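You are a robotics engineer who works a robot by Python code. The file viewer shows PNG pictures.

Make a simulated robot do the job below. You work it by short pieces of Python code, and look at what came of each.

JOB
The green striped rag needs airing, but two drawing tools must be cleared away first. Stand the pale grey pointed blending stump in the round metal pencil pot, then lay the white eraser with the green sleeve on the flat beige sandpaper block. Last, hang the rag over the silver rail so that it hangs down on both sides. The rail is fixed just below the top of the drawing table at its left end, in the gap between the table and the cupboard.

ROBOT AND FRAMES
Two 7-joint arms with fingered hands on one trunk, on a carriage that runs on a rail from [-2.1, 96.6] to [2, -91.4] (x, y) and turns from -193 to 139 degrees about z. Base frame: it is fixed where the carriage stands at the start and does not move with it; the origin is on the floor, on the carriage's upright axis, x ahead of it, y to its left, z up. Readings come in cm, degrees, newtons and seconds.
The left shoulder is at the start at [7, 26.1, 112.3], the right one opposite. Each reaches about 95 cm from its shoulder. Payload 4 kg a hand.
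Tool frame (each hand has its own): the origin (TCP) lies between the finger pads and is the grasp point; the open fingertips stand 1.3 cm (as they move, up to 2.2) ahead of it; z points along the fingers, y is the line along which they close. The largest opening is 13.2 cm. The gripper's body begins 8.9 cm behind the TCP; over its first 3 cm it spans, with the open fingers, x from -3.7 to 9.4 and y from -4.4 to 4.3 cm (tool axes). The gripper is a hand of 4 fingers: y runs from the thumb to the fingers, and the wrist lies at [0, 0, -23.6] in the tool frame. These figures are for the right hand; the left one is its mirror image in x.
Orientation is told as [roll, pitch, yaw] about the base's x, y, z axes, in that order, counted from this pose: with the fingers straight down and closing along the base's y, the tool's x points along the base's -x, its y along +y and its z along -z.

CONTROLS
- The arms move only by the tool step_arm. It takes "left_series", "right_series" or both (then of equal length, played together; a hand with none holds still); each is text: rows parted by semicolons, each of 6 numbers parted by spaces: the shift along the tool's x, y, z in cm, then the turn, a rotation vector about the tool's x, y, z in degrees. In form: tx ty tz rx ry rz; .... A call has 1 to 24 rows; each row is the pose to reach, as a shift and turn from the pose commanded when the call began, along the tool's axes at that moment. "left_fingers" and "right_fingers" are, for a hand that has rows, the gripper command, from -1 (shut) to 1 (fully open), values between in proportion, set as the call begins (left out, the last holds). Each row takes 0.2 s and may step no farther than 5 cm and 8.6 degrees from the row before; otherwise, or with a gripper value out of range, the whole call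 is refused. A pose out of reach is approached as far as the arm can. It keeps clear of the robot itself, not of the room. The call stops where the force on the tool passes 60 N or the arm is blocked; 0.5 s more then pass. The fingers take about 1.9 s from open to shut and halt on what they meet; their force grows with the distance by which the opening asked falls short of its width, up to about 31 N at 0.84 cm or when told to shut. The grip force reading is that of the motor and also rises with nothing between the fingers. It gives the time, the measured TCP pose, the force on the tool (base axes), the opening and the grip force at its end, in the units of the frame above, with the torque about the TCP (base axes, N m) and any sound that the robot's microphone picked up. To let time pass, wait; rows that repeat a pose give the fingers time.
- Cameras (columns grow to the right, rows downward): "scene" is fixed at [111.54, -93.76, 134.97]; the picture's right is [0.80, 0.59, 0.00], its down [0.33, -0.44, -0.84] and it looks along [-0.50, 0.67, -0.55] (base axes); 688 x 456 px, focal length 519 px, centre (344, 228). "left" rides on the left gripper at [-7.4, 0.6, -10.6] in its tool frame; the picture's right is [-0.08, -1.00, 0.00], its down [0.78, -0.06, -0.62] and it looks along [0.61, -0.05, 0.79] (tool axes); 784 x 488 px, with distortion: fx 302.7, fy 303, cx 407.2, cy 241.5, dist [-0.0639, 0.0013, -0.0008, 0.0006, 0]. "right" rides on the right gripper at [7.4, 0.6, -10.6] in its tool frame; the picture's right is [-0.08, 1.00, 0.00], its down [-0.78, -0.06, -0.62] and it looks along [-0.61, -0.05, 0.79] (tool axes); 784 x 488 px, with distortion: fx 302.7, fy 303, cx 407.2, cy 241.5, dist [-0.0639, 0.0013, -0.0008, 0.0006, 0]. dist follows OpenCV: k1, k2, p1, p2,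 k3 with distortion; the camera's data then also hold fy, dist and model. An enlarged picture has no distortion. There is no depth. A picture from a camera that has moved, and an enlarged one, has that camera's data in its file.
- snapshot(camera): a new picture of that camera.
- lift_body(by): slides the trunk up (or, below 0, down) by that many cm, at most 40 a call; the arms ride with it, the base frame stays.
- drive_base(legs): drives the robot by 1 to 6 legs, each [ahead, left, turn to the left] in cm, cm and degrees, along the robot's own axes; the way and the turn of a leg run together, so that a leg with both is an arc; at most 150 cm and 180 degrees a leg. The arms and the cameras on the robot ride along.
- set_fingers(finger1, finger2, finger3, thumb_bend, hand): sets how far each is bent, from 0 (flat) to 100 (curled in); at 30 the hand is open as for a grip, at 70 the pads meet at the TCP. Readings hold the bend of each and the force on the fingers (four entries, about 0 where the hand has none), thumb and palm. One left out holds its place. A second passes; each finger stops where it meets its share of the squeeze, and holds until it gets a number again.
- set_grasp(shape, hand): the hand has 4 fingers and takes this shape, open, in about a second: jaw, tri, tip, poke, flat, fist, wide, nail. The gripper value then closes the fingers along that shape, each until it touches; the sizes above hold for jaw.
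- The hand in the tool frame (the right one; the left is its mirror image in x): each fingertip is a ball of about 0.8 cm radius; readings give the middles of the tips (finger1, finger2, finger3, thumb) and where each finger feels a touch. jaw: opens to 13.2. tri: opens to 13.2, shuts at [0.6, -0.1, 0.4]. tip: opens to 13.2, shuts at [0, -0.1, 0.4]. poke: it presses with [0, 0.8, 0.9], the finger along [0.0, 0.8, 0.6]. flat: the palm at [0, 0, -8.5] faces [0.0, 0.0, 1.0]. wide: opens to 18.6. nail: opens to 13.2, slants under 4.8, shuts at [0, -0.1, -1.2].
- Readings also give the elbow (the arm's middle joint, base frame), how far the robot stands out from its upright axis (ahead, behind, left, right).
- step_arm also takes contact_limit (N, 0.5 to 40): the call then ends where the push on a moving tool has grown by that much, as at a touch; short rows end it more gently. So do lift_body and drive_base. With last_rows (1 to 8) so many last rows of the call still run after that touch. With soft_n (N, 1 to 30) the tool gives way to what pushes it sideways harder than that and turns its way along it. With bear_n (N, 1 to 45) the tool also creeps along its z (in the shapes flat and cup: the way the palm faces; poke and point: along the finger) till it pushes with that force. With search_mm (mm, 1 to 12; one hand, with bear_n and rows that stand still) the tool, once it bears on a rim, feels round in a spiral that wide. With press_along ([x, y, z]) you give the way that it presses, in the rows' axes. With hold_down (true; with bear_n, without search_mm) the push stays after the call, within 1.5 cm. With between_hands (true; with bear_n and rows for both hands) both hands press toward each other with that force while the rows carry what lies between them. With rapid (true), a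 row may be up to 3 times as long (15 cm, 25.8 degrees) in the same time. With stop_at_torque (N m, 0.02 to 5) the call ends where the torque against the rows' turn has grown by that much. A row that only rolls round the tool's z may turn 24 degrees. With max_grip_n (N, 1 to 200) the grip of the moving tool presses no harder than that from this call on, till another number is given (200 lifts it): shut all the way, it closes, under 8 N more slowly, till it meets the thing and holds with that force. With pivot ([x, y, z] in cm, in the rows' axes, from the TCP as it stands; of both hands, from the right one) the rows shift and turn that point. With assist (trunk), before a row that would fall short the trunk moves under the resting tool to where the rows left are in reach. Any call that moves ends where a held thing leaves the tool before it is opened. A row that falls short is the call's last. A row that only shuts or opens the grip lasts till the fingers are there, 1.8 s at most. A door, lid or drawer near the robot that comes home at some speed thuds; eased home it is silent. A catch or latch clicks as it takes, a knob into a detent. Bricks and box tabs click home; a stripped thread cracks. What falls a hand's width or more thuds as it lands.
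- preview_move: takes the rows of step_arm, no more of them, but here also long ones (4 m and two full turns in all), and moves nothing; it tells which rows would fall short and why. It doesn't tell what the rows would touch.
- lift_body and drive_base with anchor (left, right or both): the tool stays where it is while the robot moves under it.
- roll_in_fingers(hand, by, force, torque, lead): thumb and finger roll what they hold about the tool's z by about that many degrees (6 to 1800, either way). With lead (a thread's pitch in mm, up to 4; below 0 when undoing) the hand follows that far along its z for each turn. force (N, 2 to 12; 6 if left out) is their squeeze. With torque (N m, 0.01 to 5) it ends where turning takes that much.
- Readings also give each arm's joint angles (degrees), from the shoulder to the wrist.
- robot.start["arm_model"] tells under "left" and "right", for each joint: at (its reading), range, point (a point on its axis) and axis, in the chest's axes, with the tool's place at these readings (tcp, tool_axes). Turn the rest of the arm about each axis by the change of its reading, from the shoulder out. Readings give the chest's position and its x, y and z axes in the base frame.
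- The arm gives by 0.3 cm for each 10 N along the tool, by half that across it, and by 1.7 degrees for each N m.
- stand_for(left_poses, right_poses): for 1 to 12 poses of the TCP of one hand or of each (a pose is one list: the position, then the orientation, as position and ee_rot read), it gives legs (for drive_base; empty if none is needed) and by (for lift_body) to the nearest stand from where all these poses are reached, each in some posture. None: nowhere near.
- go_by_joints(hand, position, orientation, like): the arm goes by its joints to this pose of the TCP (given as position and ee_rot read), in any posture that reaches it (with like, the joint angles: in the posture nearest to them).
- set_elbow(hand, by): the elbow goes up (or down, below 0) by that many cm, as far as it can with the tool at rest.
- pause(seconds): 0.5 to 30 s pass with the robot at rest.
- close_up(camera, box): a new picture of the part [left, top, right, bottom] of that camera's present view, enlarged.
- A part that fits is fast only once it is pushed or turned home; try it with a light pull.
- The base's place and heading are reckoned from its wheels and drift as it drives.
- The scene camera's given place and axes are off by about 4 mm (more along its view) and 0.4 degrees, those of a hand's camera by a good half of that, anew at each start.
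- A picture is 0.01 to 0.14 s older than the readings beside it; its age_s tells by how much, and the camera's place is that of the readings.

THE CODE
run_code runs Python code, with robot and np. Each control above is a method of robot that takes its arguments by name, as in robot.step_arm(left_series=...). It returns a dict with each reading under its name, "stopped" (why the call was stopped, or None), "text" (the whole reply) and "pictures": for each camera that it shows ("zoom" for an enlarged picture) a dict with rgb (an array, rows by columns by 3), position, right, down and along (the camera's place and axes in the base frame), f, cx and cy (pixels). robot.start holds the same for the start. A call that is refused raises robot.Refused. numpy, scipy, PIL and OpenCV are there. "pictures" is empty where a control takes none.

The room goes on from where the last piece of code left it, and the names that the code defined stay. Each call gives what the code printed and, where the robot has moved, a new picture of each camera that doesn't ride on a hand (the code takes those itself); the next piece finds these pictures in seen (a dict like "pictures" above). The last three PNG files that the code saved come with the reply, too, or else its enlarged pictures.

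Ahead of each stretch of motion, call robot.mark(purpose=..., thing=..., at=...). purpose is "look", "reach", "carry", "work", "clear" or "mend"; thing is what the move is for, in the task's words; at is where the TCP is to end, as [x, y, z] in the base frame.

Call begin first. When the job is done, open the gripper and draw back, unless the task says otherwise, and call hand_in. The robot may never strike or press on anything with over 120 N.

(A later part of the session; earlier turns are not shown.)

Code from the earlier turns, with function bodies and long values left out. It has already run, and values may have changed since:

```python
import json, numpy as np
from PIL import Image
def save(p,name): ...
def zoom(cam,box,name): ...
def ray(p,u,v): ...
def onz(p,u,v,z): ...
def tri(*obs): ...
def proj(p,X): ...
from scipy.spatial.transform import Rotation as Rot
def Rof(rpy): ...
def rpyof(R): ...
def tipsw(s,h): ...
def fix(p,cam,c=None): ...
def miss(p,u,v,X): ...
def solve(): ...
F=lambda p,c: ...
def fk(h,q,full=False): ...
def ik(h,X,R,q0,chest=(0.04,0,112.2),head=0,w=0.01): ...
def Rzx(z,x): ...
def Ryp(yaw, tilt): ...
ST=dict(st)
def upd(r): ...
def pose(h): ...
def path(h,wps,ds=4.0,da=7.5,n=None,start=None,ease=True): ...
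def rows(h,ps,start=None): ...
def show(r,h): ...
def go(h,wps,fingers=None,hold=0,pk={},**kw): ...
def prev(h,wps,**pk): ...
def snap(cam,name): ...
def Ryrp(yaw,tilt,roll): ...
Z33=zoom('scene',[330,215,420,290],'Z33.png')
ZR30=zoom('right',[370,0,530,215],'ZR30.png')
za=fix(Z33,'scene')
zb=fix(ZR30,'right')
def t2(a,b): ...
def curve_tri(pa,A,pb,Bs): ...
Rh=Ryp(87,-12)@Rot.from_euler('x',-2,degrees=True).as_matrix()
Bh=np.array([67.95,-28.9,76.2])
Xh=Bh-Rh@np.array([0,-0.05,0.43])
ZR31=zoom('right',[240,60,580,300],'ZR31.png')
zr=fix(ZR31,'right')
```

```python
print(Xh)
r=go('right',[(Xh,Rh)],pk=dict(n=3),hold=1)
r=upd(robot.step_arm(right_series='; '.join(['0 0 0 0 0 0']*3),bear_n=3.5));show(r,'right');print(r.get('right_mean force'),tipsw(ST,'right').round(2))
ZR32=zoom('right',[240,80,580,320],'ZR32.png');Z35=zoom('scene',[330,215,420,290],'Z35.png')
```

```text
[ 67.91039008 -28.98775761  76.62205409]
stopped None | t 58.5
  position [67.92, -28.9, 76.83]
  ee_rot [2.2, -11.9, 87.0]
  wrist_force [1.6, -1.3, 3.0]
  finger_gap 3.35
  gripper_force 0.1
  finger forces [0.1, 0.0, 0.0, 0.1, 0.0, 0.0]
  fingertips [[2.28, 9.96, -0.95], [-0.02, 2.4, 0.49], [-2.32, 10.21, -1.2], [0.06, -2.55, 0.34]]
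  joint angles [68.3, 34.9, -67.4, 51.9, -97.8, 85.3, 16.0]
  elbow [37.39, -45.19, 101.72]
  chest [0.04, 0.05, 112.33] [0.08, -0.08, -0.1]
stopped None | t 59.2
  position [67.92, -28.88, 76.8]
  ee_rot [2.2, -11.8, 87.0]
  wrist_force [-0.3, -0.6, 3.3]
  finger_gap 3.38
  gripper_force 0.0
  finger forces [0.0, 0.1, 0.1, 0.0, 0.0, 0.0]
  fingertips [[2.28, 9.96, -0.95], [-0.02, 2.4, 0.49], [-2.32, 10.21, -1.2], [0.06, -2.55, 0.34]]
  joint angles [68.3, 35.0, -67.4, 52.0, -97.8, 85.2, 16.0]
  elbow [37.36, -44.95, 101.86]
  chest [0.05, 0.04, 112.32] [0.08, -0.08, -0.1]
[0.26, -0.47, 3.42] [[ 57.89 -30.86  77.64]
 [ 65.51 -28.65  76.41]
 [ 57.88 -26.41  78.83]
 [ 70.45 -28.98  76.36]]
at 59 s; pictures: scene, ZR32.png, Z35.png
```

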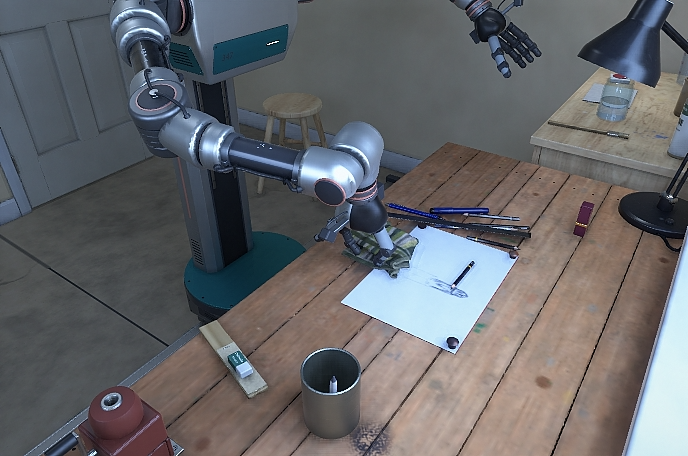

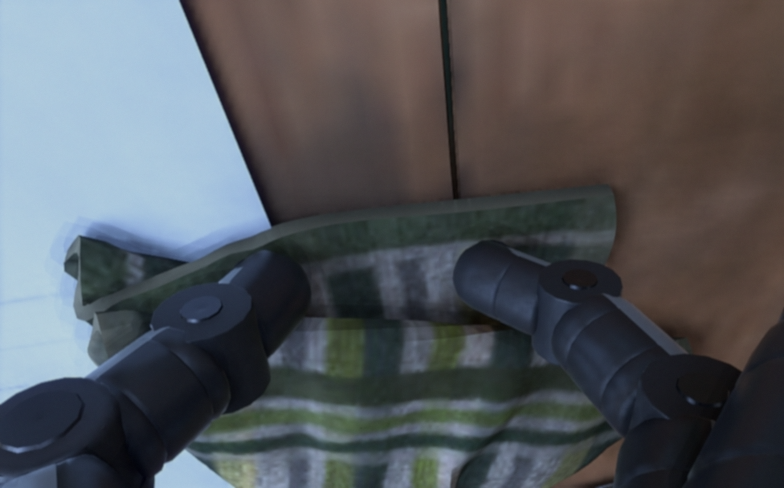

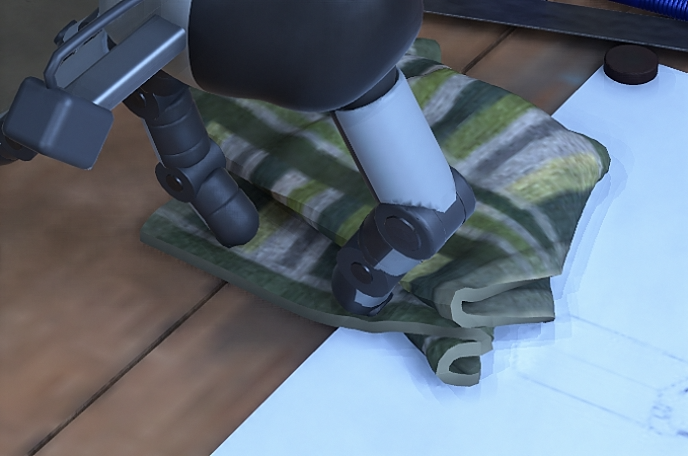

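```python
print(r['right_torque'],r.get('right_mean force'),[k for k in r if 'mean' in k])
```

```text
[-0.02, -0.08, 0.01] [0.26, -0.47, 3.42] ['left_mean force', 'right_mean force']
at 59 s; pictures: none, as the robot has not moved
```

```python
r=upd(robot.step_arm(right_series='0 0 0 1.5 0 0; 0 0 0 2.5 0 0; 0 0 0 2.5 0 0; 0 0 0 2.5 0 0',bear_n=4));show(r,'right');print(r['right_torque'],r.get('right_mean force'),tipsw(ST,'right').round(2))
```

```text
stopped None | t 60.2
  position [67.85, -28.85, 76.74]
  ee_rot [-0.4, -11.9, 87.2]
  wrist_force [-0.7, -0.6, 3.1]
  finger_gap 3.31
  gripper_force 0.1
  finger forces [0.0, 0.1, 0.1, 0.0, 0.1, 0.0]
  fingertips [[2.28, 9.96, -0.95], [-0.02, 2.4, 0.49], [-2.32, 10.21, -1.2], [0.06, -2.59, 0.37]]
  joint angles [67.3, 36.7, -67.1, 55.8, -98.6, 82.7, 17.9]
  elbow [36.47, -45.89, 101.34]
  chest [0.05, 0.04, 112.32] [0.08, -0.08, -0.1]
[0.01, -0.07, -0.01] [-0.86, 0.34, 2.82] [[ 57.78 -30.77  77.13]
 [ 65.46 -28.61  76.25]
 [ 57.74 -26.32  78.32]
 [ 70.44 -28.96  76.38]]
at 60 s; pictures: scene
```

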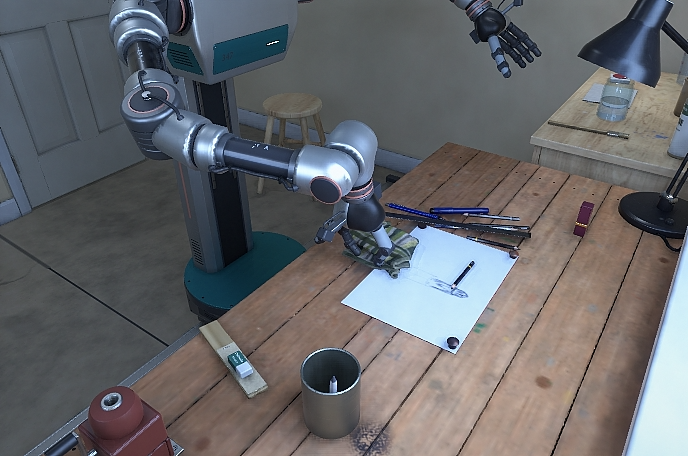

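```python
ZR33=zoom('right',[310,150,520,290],'ZR33.png');Z36=zoom('scene',[340,238,400,278],'Z36.png')
Image.fromarray(Z36['rgb']).resize((1376,912),Image.LANCZOS).point(lambda v:int(255*(v/255)**0.65)).save('a.png')
```

```text
at 60 s; pictures: ZR33.png, Z36.png, a.png
```

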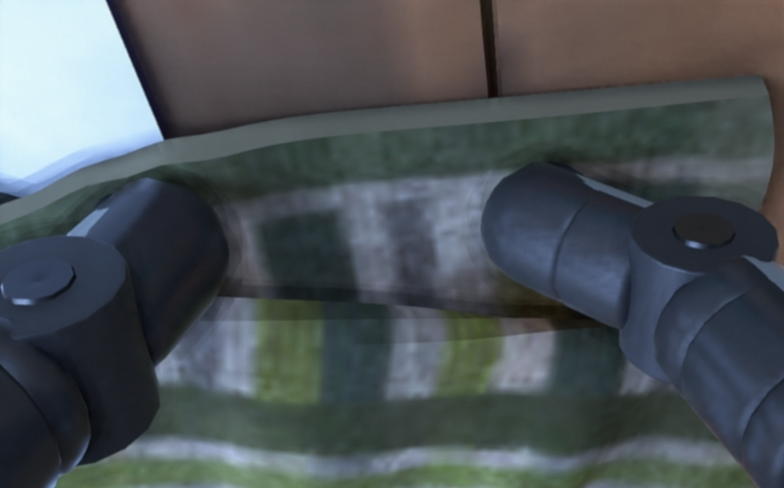

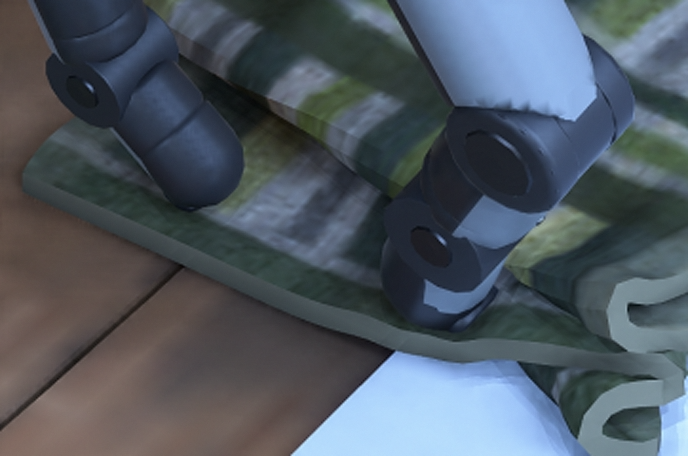

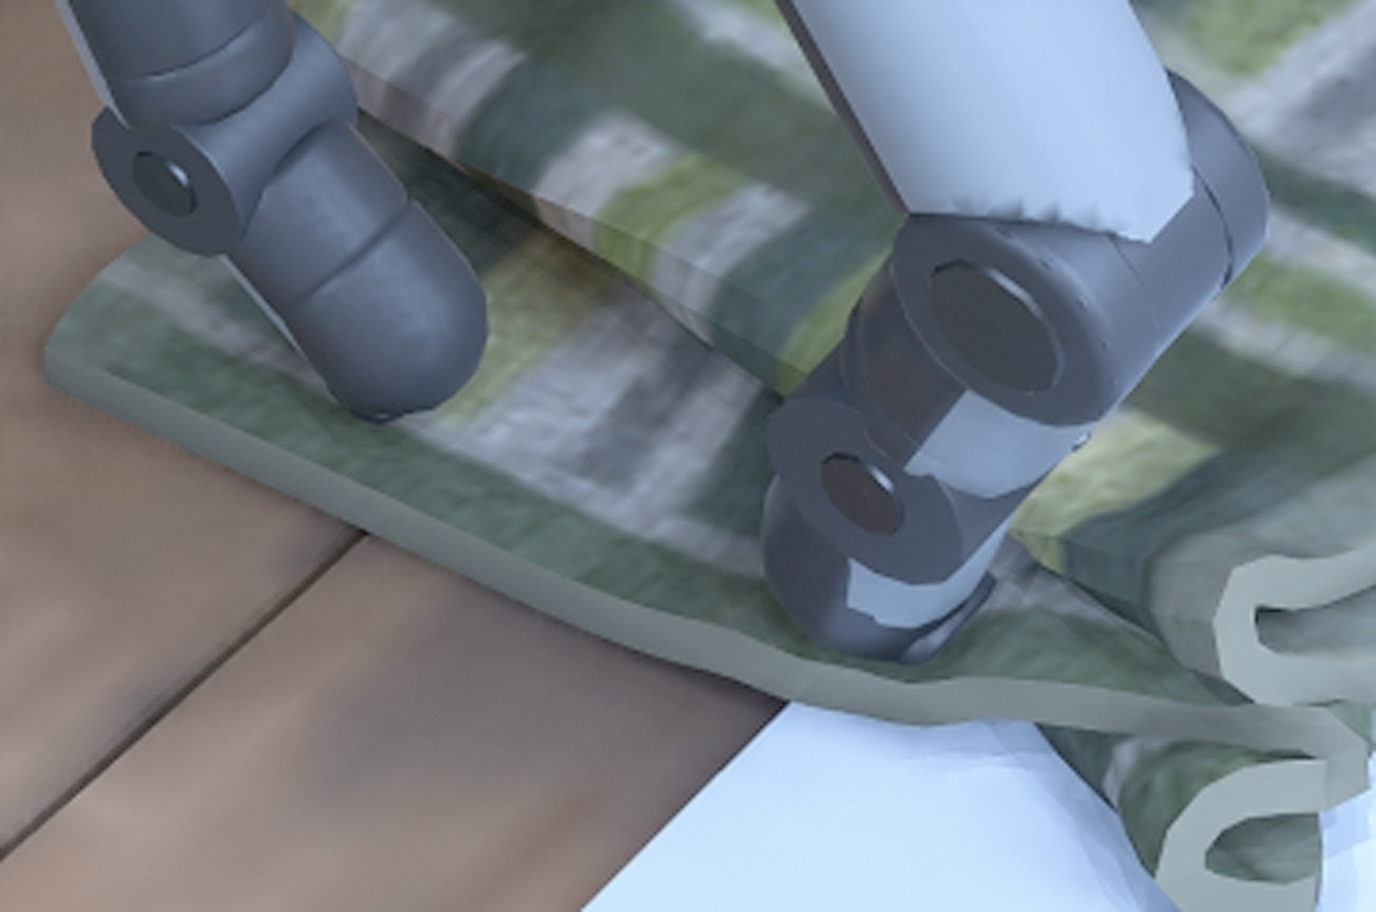

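```python
r=upd(robot.step_arm(right_series='0 0 0 1.3 0 0; 0 0 0 1.3 0 0; 0 0 0 1.3 0 0; 0 0 0 1.3 0 0',bear_n=7));print(r['right_torque'],r.get('right_mean force'),r['right_wrist_force'],tipsw(ST,'right').round(2))
cop=-r['right_torque'][1]/r['right_wrist_force'][2]*100;print('cop',cop)
if -1.8<cop<1.8:
    r=upd(robot.step_arm(right_series='; '.join(['0 0 0 0 0 0']*5),right_fingers=-1,bear_n=5,max_grip_n=15));show(r,'right')
ZR34=zoom('right',[240,80,580,320],'ZR34.png');Z37=zoom('scene',[330,215,420,290],'Z37.png')
```

```text
[-0.02, -0.18, 0.05] [-0.92, 0.47, 4.83] [-1.0, 0.5, 6.7] [[ 57.78 -30.65  76.71]
 [ 65.49 -28.49  76.07]
 [ 57.71 -26.2   77.89]
 [ 70.46 -28.84  76.37]]
cop 2.6865671641791042
at 61 s; pictures: scene, ZR34.png, Z37.png
```

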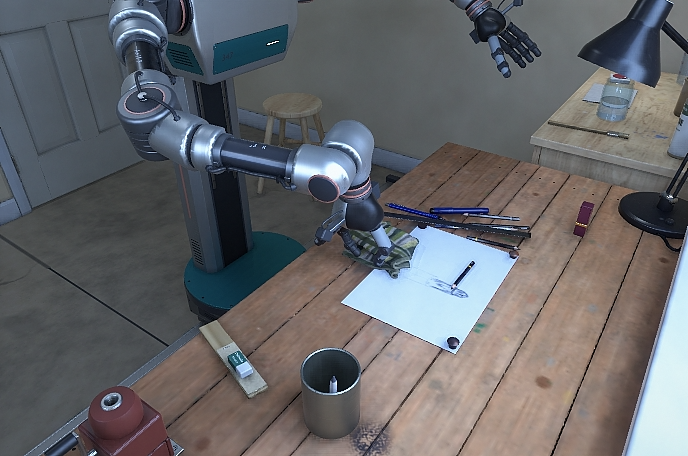

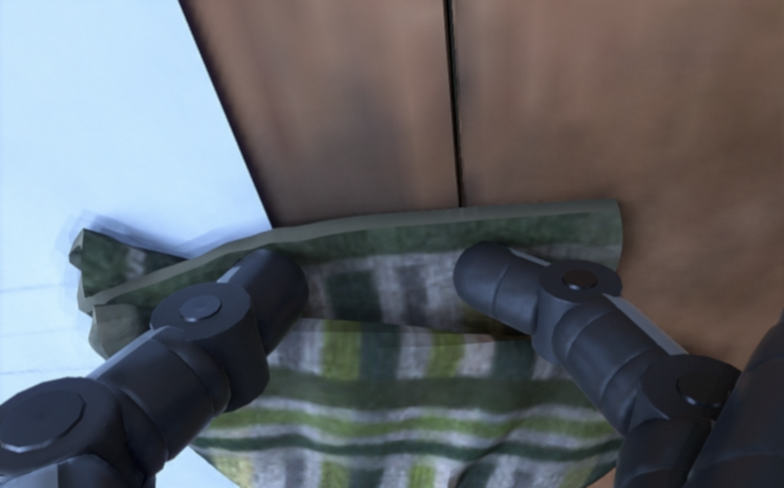

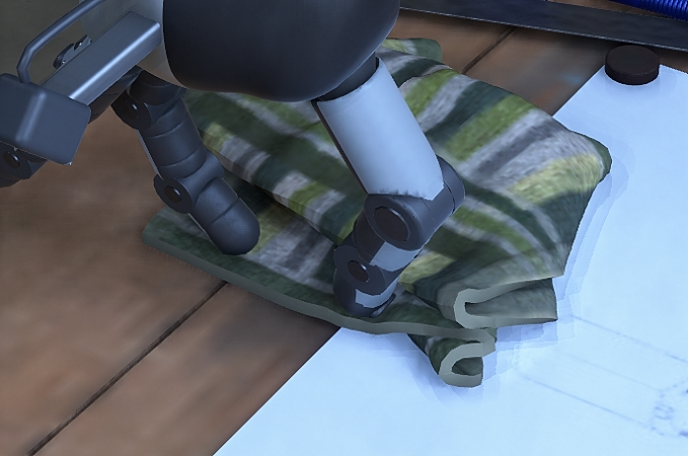

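```python
zr=fix(ZR34,'right');zs=fix(Z37,'scene')
print([onz(zr,u,v,75.6).round(2) for u,v in[(85,230),(140,248),(185,259)]])
print([onz(zs,u,v,75.4).round(2) for u,v in[(440,378),(410,335)]])
print([onz(zr,u,v,75.4).round(2) for u,v in[(615,210),(460,216),(300,235),(272,242),(230,252)]])
```

```text
[array([ 74.5, -30.4,  75.6]), array([ 73.49, -29.75,  75.6 ]), array([ 72.57, -29.3 ,  75.6 ])]
[array([ 74.25, -30.25,  75.4 ]), array([ 72.41, -29.04,  75.4 ])]
[array([ 62.69, -29.53,  75.4 ]), array([ 66.05, -29.73,  75.4 ]), array([ 69.73, -29.57,  75.4 ]), array([ 70.44, -29.43,  75.4 ]), array([ 71.53, -29.23,  75.4 ])]
at 61 s; pictures: none, as the robot has not moved
```

```python
ZR35=zoom('right',[310,150,520,290],'ZR35.png');Z38=zoom('scene',[340,238,400,278],'Z38.png')
zr=fix(ZR35,'right');zs=fix(Z38,'scene');T=tipsw(ST,'right')
print([proj(zr,t).round(0) for t in T[[1,3]]],[proj(zs,t).round(0) for t in T[[1,3]]],zr['f'],zs['f'])
Image.fromarray(Z38['rgb']).resize((1376,912),Image.LANCZOS).point(lambda v:int(255*(v/255)**0.65)).save('a.png')
```

```text
[array([543., 223.]), array([163., 248.])] [array([196., 167.]), array([432., 269.])] 1043.9 5921.7
at 61 s; pictures: ZR35.png, Z38.png, a.png
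```

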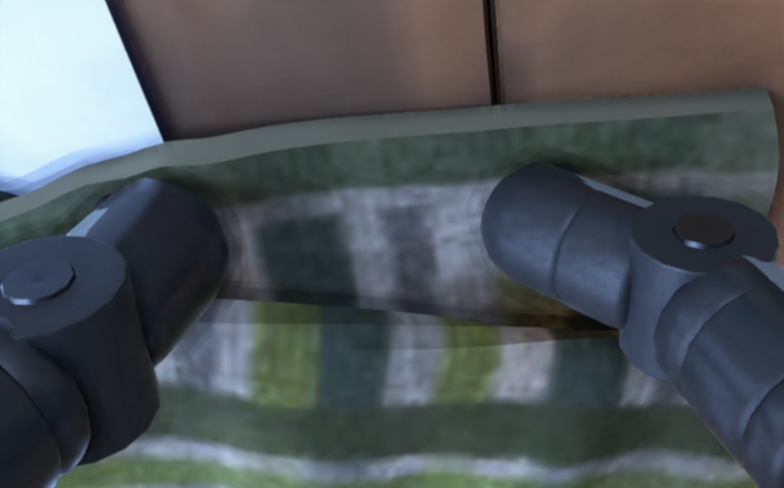

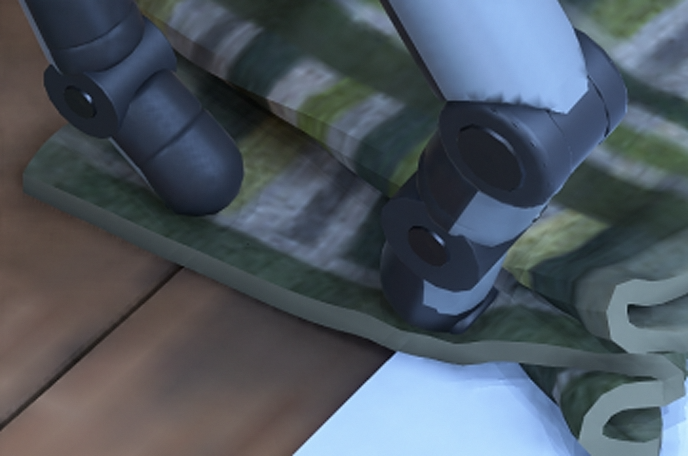

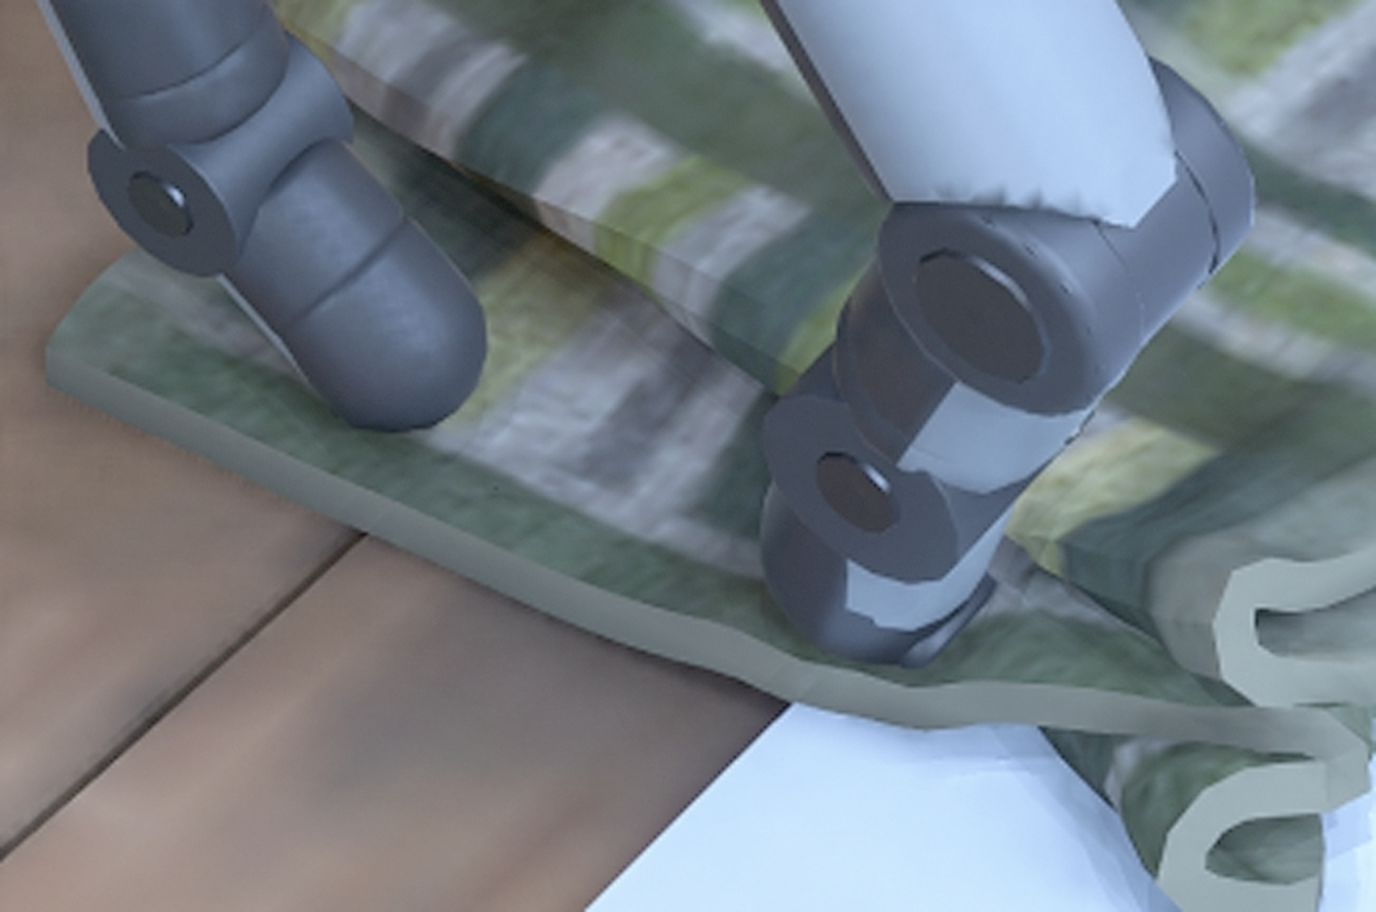

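```python
r=upd(robot.step_arm(right_series='0 0 0 0.5 0 0; '+'; '.join(['0 0 0 0.7 0 0']*5),right_fingers=-1,bear_n=5,max_grip_n=15));show(r,'right')
p0,R0_=pose('right')
r=upd(robot.step_arm(right_series=rows('right',[(p0+[0,-y,d],R0_) for y,d in((0,0.8),(0.3,2),(0.8,3.3))])));show(r,'right')
ZR36=zoom('right',[240,80,580,320],'ZR36.png');Z39=zoom('scene',[320,205,430,295],'Z39.png')
```

```text
stopped None | t 63.0
  position [67.88, -28.72, 76.63]
  ee_rot [-2.7, -11.9, 87.6]
  wrist_force [0.0, -0.5, 5.1]
  finger_gap 0.0
  gripper_force 0.5
  finger forces [0.0, 0.0, 0.0, 0.0, 0.0, 0.0]
  fingertips [[2.26, 9.85, -0.85], [-0.02, 0.89, 0.67], [-2.32, 10.21, -1.2], [0.06, -1.11, 0.36]]
  joint angles [66.7, 37.8, -67.0, 58.2, -99.3, 80.8, 18.9]
  elbow [35.99, -46.55, 101.09]
  chest [0.03, 0.05, 112.32] [0.08, -0.08, -0.1]
stopped None | t 64.5
  position [67.88, -29.44, 79.78]
  ee_rot [-2.4, -11.9, 87.4]
  wrist_force [-0.8, -0.2, 0.2]
  finger_gap 0.0
  gripper_force 15.2
  finger forces [0.1, 0.0, 0.0, 0.0, 0.0, 0.1]
  fingertips [[2.21, 8.59, 0.03], [0.04, 0.88, 0.54], [-2.3, 8.11, 0.2], [0.02, -0.93, 0.38]]
  joint angles [69.0, 39.2, -66.5, 59.7, -98.5, 83.8, 19.4]
  elbow [36.2, -47.63, 102.86]
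  chest [0.09, 0.02, 112.32] [0.08, -0.08, -0.1]
at 66 s; pictures: scene, ZR36.png, Z39.png
```

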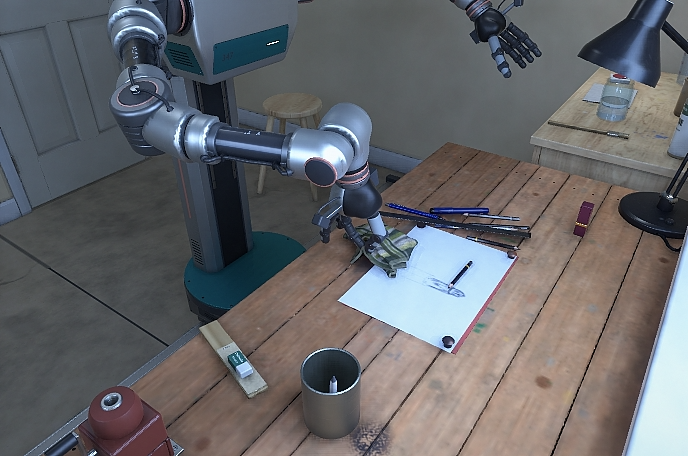

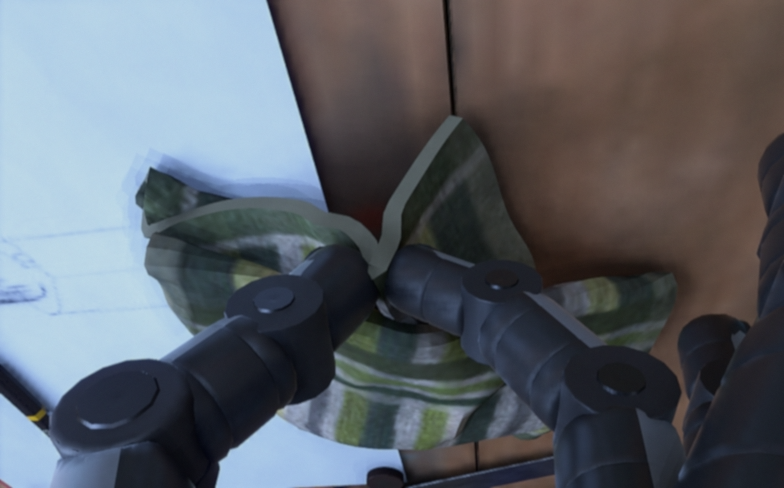

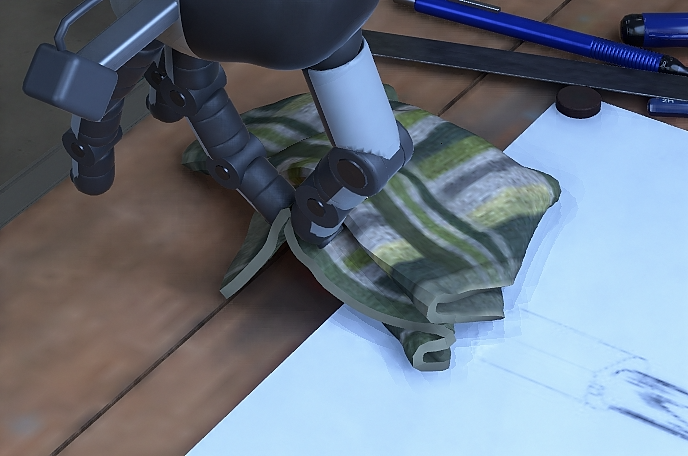

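```python
robot.mark(purpose='carry',thing='green striped rag',at=[66,-28,113])
w=[([67,-29.5,90],Ryp(88,-6)),([66,-28,100],Ryp(90,0))]
r=go('right',w,pk=dict(ds=2.8))
Sa=snap('scene','Sa.png')
r=upd(robot.lift_body(by=13));show(r,'right')
R6=snap('right','R6.png');Z40=zoom('scene',[290,20,490,300],'Z40.png')
```

```text
stopped None | t 69.2
  position [65.79, -28.1, 99.85]
  ee_rot [0.2, 0.1, 89.8]
  wrist_force [1.1, 0.2, -0.5]
  finger_gap 0.0
  gripper_force 15.3
  finger forces [0.1, 0.1, 0.1, 0.1, 0.0, 0.0]
  fingertips [[2.33, 7.82, 0.35], [0.04, 0.88, 0.54], [-2.3, 7.81, 0.38], [0.02, -0.93, 0.38]]
  joint angles [92.7, 35.7, -75.4, 62.8, -95.6, 105.6, 26.8]
  elbow [38.7, -45.29, 115.12]
  chest [-0.04, -0.02, 112.75] [0.08, -0.08, -0.1]
stopped None | t 72.4
  position [65.93, -28.21, 112.75]
  ee_rot [0.2, 0.1, 89.8]
  wrist_force [0.2, 0.2, 0.5]
  finger_gap 0.0
  gripper_force 15.2
  finger forces [0.0, 0.1, 0.0, 0.0, 0.1, 0.1]
  fingertips [[2.33, 7.82, 0.35], [0.04, 0.88, 0.54], [-2.3, 7.81, 0.38], [0.02, -0.93, 0.38]]
  joint angles [92.4, 35.7, -74.8, 62.9, -96.0, 105.9, 26.8]
  elbow [38.99, -45.3, 127.72]
  chest [0.1, 0.1, 125.58] [0.08, -0.08, -0.1]
at 74 s; pictures: scene, Sa.png, R6.png, Z40.png
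```

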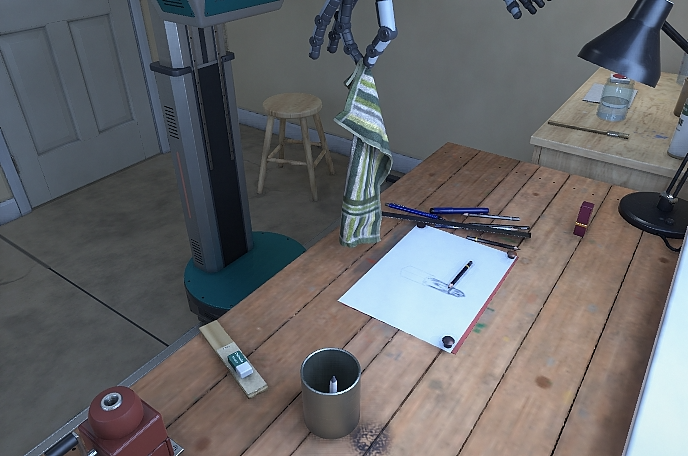

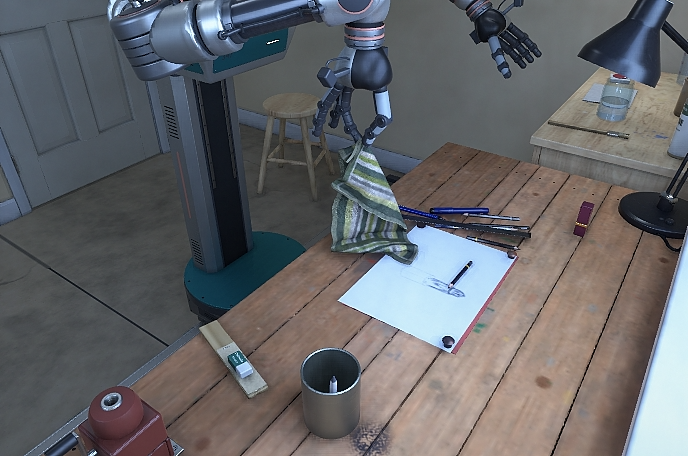

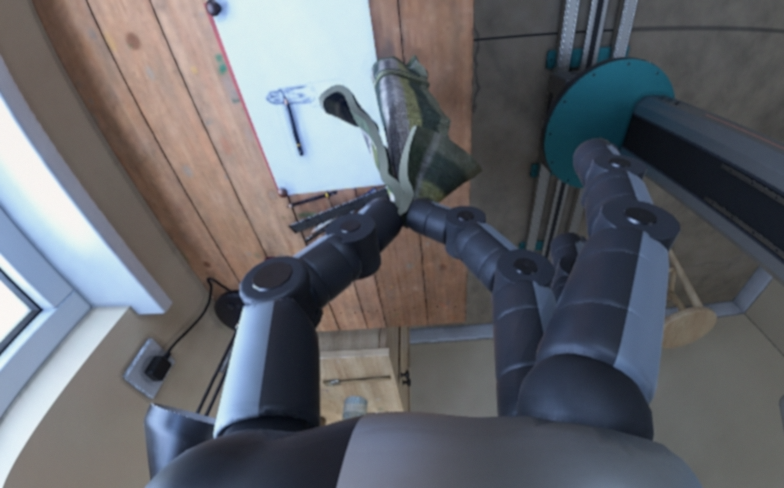

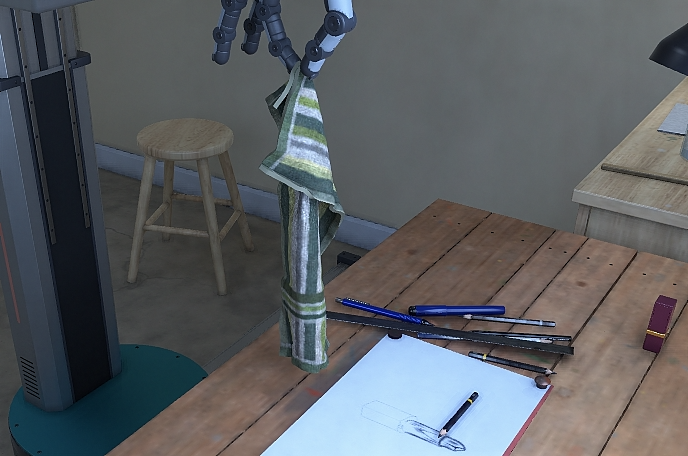

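```python
r=upd(robot.pause(seconds=2))
Z41=zoom('scene',[300,50,440,260],'Z41.png');ZR37=zoom('right',[310,20,510,220],'ZR37.png');Z42=zoom('scene',[320,180,420,260],'Z42.png')
```

```text
at 83 s; pictures: scene, Z41.png, ZR37.png, Z42.png
```

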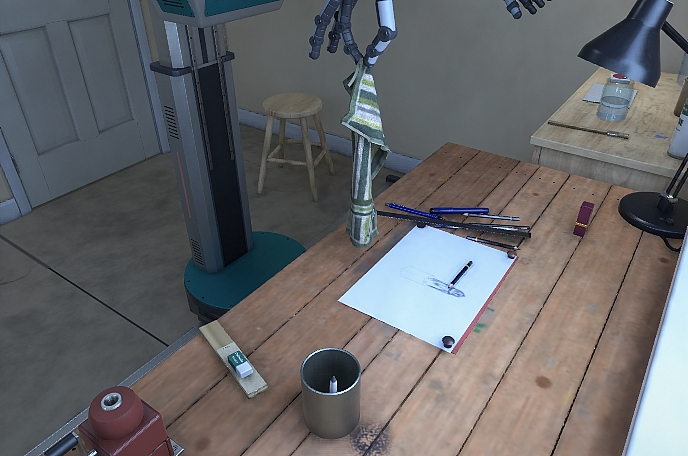

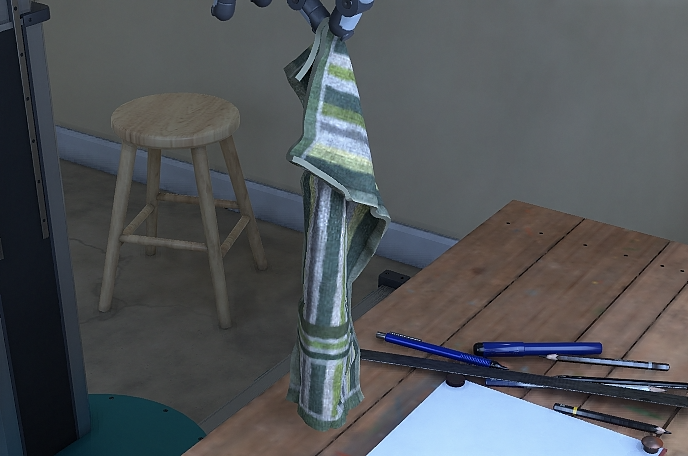

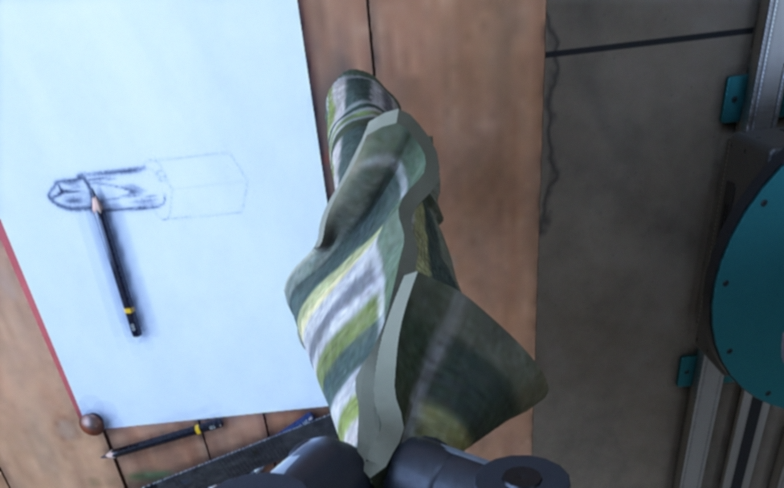

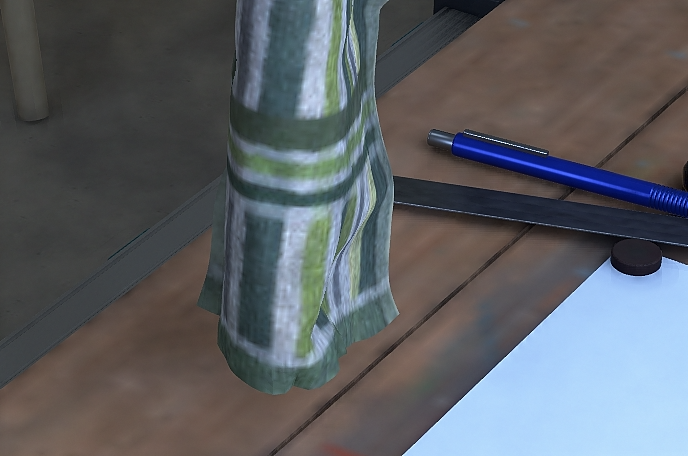

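```python
import time,shutil,os
print(os.cpu_count())
ims=[]
for i in range(4):
    z=robot.close_up(camera='scene',box=[325,130,405,255])['pictures']['zoom'];ims.append(z['rgb'][:,190:500])
Image.fromarray(np.hstack(ims)).save('a.png')
ZR38=zoom('right',[350,35,450,135],'ZR38.png')
```

```text
2
at 84 s; pictures: a.png, ZR38.png
```

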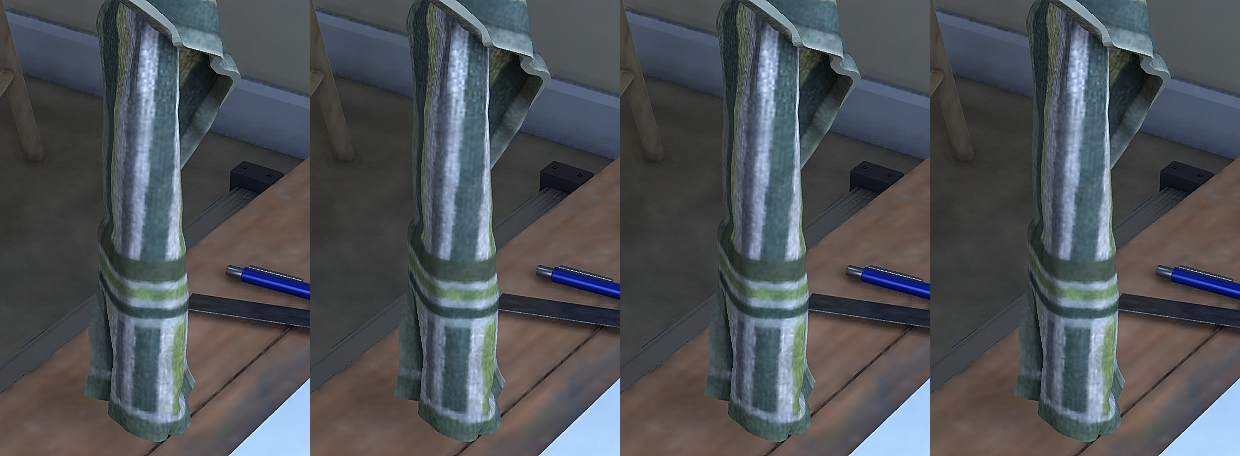

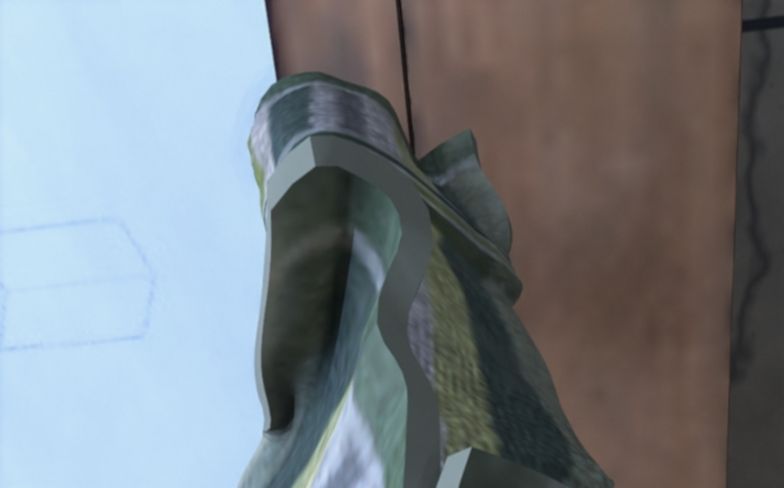

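```python
import scipy.sparse as sp
from scipy.spatial import cKDTree
from PIL import ImageDraw
class Cloth:
    def __init__(s,c=1.6,mu=0.45,nx=13,ny=26,W=16.3,L=34.,seed=0):
        s.nx,s.ny,s.mu=nx,ny,mu;u,v=np.meshgrid(np.linspace(0,W,nx),np.linspace(0,L,ny));s.uv=np.c_[u.ravel(),v.ravel()];n=nx*ny;s.n=n
        I=np.arange(n).reshape(ny,nx);s.I=I;T=[]
        for j in range(ny-1):
            for i in range(nx-1):
                a,b,c_,d=I[j,i],I[j,i+1],I[j+1,i+1],I[j+1,i]
                T+=[(a,b,c_),(a,c_,d)] if (i+j)%2 else [(a,b,d),(b,c_,d)]
        s.T=np.array(T);ed={}
        for t in T:
            for k in range(3): ed.setdefault(tuple(sorted((t[k],t[(k+1)%3]))),[]).append(t[(k+2)%3])
        E=np.array(list(ed));m=len(E);s.D=sp.csr_matrix((np.r_[np.ones(m),-np.ones(m)],(np.r_[np.arange(m),np.arange(m)],np.r_[E[:,0],E[:,1]])),(m,n));s.Dt=s.D.T.tocsr()
        s.l0=np.linalg.norm(s.D@s.uv,axis=1);s.k=np.where(s.l0>1.6,1.0e5,7e5)
        A=W*L/((nx-1)*(ny-1));B=981/A*c**3;Q=np.zeros((n,n))
        cot=lambda a,b:(a@b)/abs(a[0]*b[1]-a[1]*b[0])
        for (a,b),o in ed.items():
            if len(o)==2:
                x0,x1,x2,x3=s.uv[[a,b,o[0],o[1]]];c01=cot(x1-x0,x2-x0);c02=cot(x1-x0,x3-x0);c03=cot(x0-x1,x2-x1);c04=cot(x0-x1,x3-x1)
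                K=np.array([c03+c04,c01+c02,-c01-c03,-c02-c04]);ix=[a,b,o[0],o[1]];Q[np.ix_(ix,ix)]+=np.outer(K,K)/A
        y=np.c_[s.uv[:,1]**2/2];Q*=B*W*(L-1.4)/float((y.T@Q@y)[0,0]);s.Q=sp.csr_matrix(Q)
        s.P=sp.vstack([sp.eye(n),abs(s.D)*.5]).tocsr();s.Pt=s.P.T.tocsr();s.puv=s.P@s.uv
        s.V=np.zeros((n,3));s.pins={};s.world=True;s.rz=69.5;s.rng=np.random.default_rng(seed)
    def run(s,T,pinf,damp=1.5,dt=4e-4):
        N=int(T/dt);X,V=s.X,s.V;h=.2
        for it in range(N):
            Y=s.P@X;U=s.P@V
            if it%12==0:
                pr=cKDTree(Y).query_pairs(.85,output_type='ndarray');pr=pr[np.abs(s.puv[pr[:,0]]-s.puv[pr[:,1]]).max(1)>1.5]
            d=s.D@X;l=np.sqrt((d*d).sum(1));d/=l[:,None];f=s.k*(l-s.l0)+40*((s.D@V)*d).sum(1)
            Fv=-(s.Dt@(d*f[:,None]))-s.Q@(X+0.002*V)-damp*V;Fv[:,2]-=981;G=np.zeros_like(Y)
            def con(ix,pen,nn,ur):
                un=(ur*nn).sum(1);fn=np.maximum(6e4*pen-60*un,0);ut=ur-un[:,None]*nn
                return nn*fn[:,None]-ut*(s.mu*fn/np.sqrt((ut*ut).sum(1)+.3))[:,None]
            if len(pr):
                d=Y[pr[:,0]]-Y[pr[:,1]];l=np.sqrt((d*d).sum(1))+1e-9;k=l<.55
                if k.any():
                    q=pr[k];g=con(None,.55-l[k],d[k]/l[k,None],U[q[:,0]]-U[q[:,1]]);np.add.at(G,q[:,0],g);np.add.at(G,q[:,1],-g)
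            if s.world:
                for lo,hi in(((55,-90,72.2),(130,30.1,75)),((76.7,36.45,0),(130,110,77.5)),((75.4,35.4,77.5),(130,110,80))):
                    lo=np.array(lo)+.35;hi=np.array(hi)-.35;d=Y-np.clip(Y,lo,hi);l=np.sqrt((d*d).sum(1))+1e-9;k=np.nonzero(l<h+.35)[0]
                    if len(k):G[k]+=con(k,h+.35-l[k],d[k]/l[k,None],U[k])
                for lo,hi in(((62,32.55,s.rz),(108,32.55,s.rz)),((62,24,s.rz),(62,32.55,s.rz))):
                    d=Y-np.clip(Y,lo,hi);l=np.sqrt((d*d).sum(1));k=np.nonzero(l<h+.47)[0]
                    if len(k):G[k]+=con(k,h+.47-l[k],d[k]/l[k,None],U[k])
            V+=dt*(Fv+s.Pt@G)
            if it%10==0: pi,pp=pinf(min(1,(it+10)/N)) if pinf else (None,None);pv=None if pi is None else (pp-X[pi])/(10*dt)
            if pi is not None: V[pi]=pv
            X+=dt*V
    def pic(s,c,R=20,sz=300):
        im=Image.new('RGB',(sz*3,sz),'white');dr=ImageDraw.Draw(im);k=sz/(2*R)
        for m,(a,b) in enumerate(((1,2),(0,2),(0,1))):
            kk=k*(2 if m==2 else 1);t=lambda p:(m*sz+sz/2+(p[a]-c[a])*kk,sz/2-(p[b]-c[b])*kk)
            if m==0:
                dr.line([t((0,c[1]-R,75)),t((0,30.1,75)),t((0,30.1,72.2)),t((0,c[1]-R,72.2))],fill='brown');x,y=t((0,32.55,s.rz));dr.ellipse([x-.47*k,y-.47*k,x+.47*k,y+.47*k],fill='black')
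            if m==1: dr.line([t((62,0,s.rz)),t((c[0]+R,0,s.rz))],fill='black')
            if m==2:
                for yy in(30.1,32.55): dr.line([t((c[0]-R/2,yy,0)),t((c[0]+R/2,yy,0))],fill='brown')
            G=s.X.reshape(s.ny,s.nx,3)
            if m<2:
                for i in range(0,s.nx,2): dr.line([t(p) for p in G[:,i]],fill=(0,150,0))
            for j in (range(0,s.ny,5) if m<2 else (15,20,25)): dr.line([t(p) for p in G[j]],fill='red' if j==25 else (100,100,255),width=2 if j==25 else 1)
        return np.array(im)
def hang(c,mu=.45,seed=0,i0=4):
    s=Cloth(c,mu,seed=seed);s.world=False
    s.X=np.c_[s.uv[:,0]-s.uv[i0,0],0.3*s.rng.standard_normal(s.n)*.1,-s.uv[:,1]]
    pi=np.array([s.I[j,i] for j in(0,1) for i in(i0-1,i0,i0+1)]);h=s.uv[1,0]
    def pf(t):
        a=min(t*4,1)*1.35;return pi,np.array([[(i*h*np.cos(a)),-abs(i)*h*np.sin(a),-s.uv[s.I[j,0],1]] for j in(0,1) for i in(-1,0,1)])
    s.run(2.5,pf,damp=4);s.pi=pi;return s
t0=time.time();ims=[];SS={}
for c in(1.0,1.4,2.0):
    s=hang(c);SS[c]=s;ims.append(s.pic((0,0,-17)));b=s.X[s.I[-1]];print(c,np.ptp(b,axis=0).round(1),time.time()-t0)
Image.fromarray(np.vstack(ims)).save('a.png')
```

```text
1.0 [3.2 7.7 2. ] 4.362816572189331
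1.4 [5.5 6.5 2.1] 7.205705404281616
2.0 [8.4 6.1 2.1] 9.305602073669434
at 84 s; pictures: a.png
```

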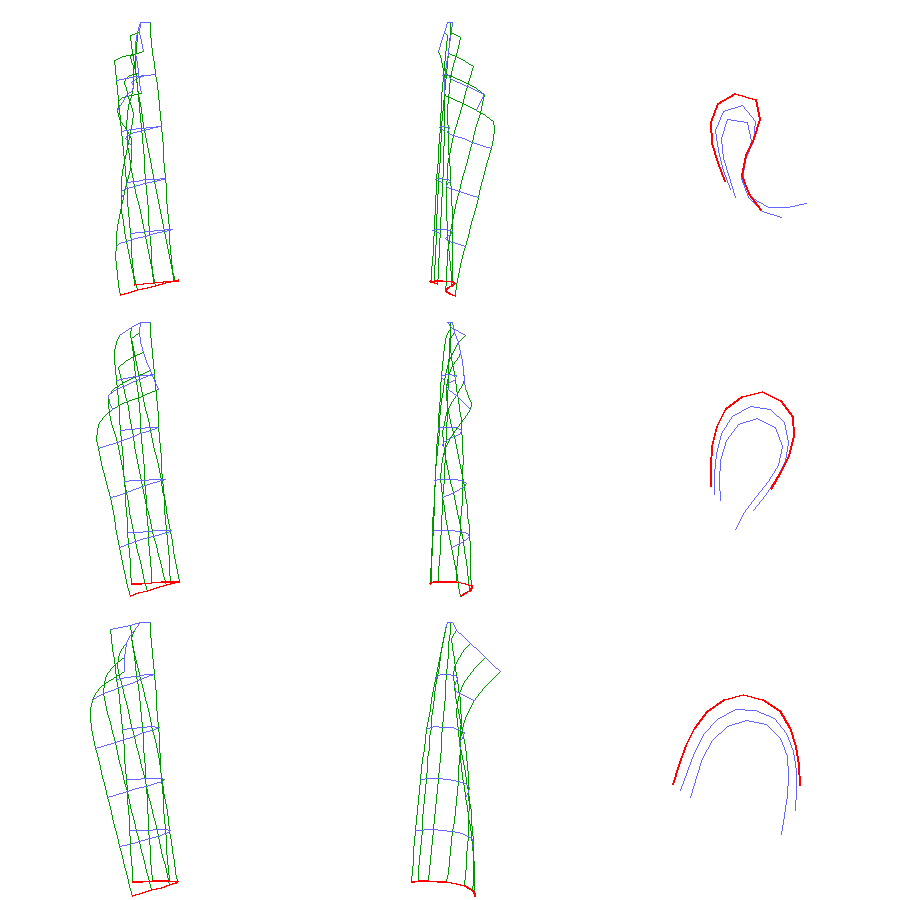

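```python
import copy
base=hang(1.3)
def place(b,yaw,p):
    s=copy.copy(b);s.X=Rot.from_euler('z',yaw,degrees=True).apply(b.X)+p;s.V=np.zeros_like(s.X);s.world=True;return s
def mv(s,d,T,damp=1.5,yaw=0):
    p0=s.X[s.pi].copy();c=p0[:6].mean(0);d=np.array(d,float)
    def pf(t):
        e=t*t*(3-2*t);return s.pi,Rot.from_euler('z',yaw*e,degrees=True).apply(p0-c)+c+d*e
    s.run(T,pf,damp=damp)
def through(s):
    X=s.X;low=X[:,2]<s.rz-.7;return int((low&(X[:,1]<32.55)).sum()),int((low&(X[:,1]>32.55)).sum())
zb=base.X[:,2].min();rowsI=[]
for yaw in(0,180,90,-90):
    s=place(base,yaw,[70,35,70.6-zb]);mv(s,[0,-15,-1],1.5);mv(s,[0,0,0],.6);a=s.pic((70,30,80),R=16,sz=220)
    mv(s,[0,5,-9],2.0);mv(s,[0,0,0],.5);print(yaw,through(s));rowsI.append(np.hstack([a,s.pic((70,30,75),R=16,sz=220)]))
Image.fromarray(np.vstack(rowsI)).save('a.png')
```

```text
0 (0, 0)
180 (0, 0)
90 (0, 0)
-90 (0, 0)
at 84 s; pictures: a.png
```

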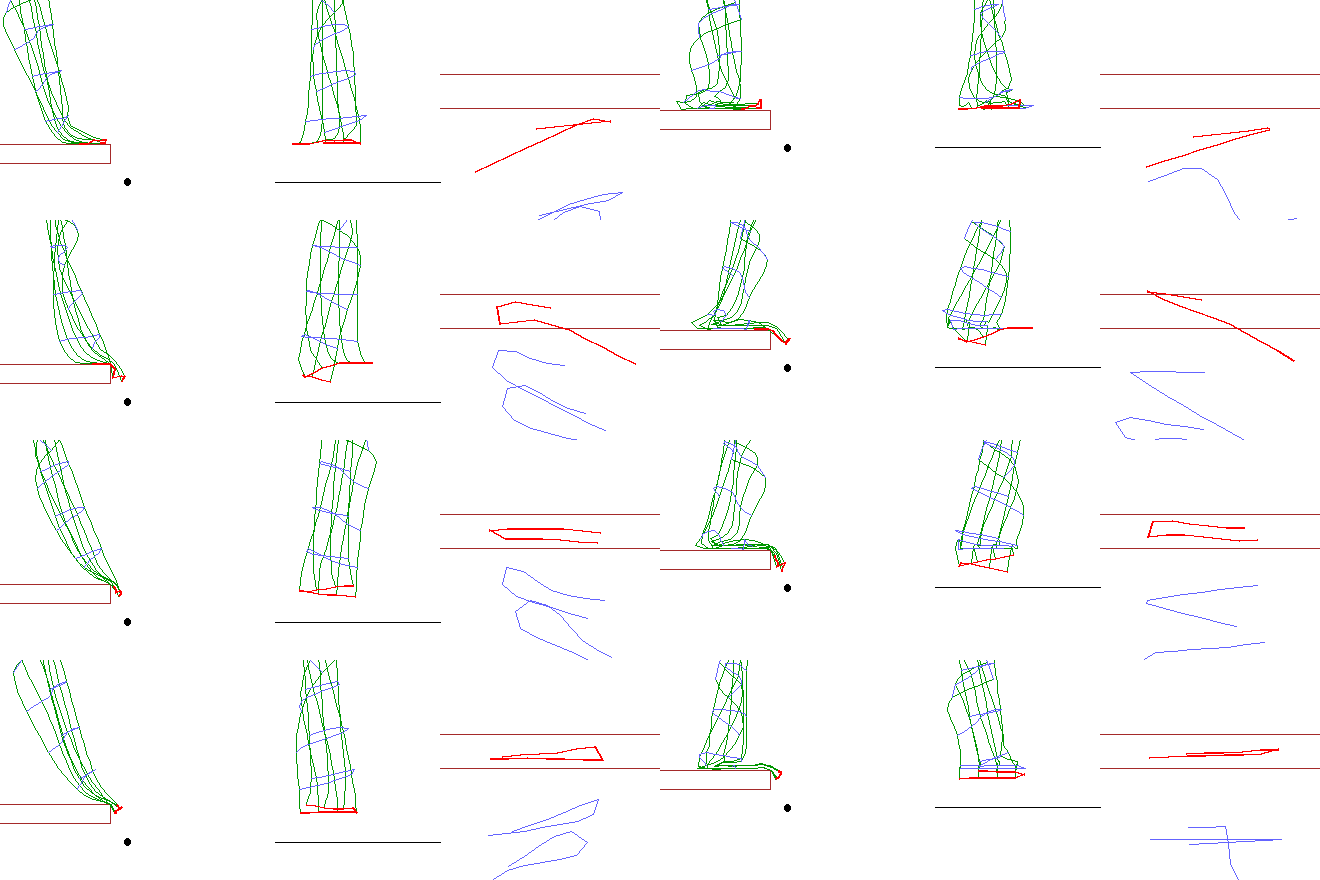

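```python
rowsI=[]
for yaw in(90,-90):
  ims=[]
  for d0,d1 in((3,3),(5,5),(7,5),(9,3)):
    s=place(base,yaw,[70,35,70.6-zb]);mv(s,[0,-4.9-d0,0],1.5);mv(s,[0,0,0],.6);a=s.pic((70,30,77),R=11,sz=165)
    mv(s,[0,d0-d1,-9],2.0);mv(s,[0,0,0],.5);print(yaw,d0,d1,through(s));rowsI.append(np.hstack([a,s.pic((70,30,73),R=11,sz=165)]))
Image.fromarray(np.vstack(rowsI)).save('a.png')
```

```text
90 3 3 (31, 2)
90 5 5 (56, 0)
90 7 5 (56, 0)
90 9 3 (0, 0)
-90 3 3 (57, 1)
-90 5 5 (34, 3)
-90 7 5 (54, 1)
-90 9 3 (0, 0)
at 84 s; pictures: a.png
```

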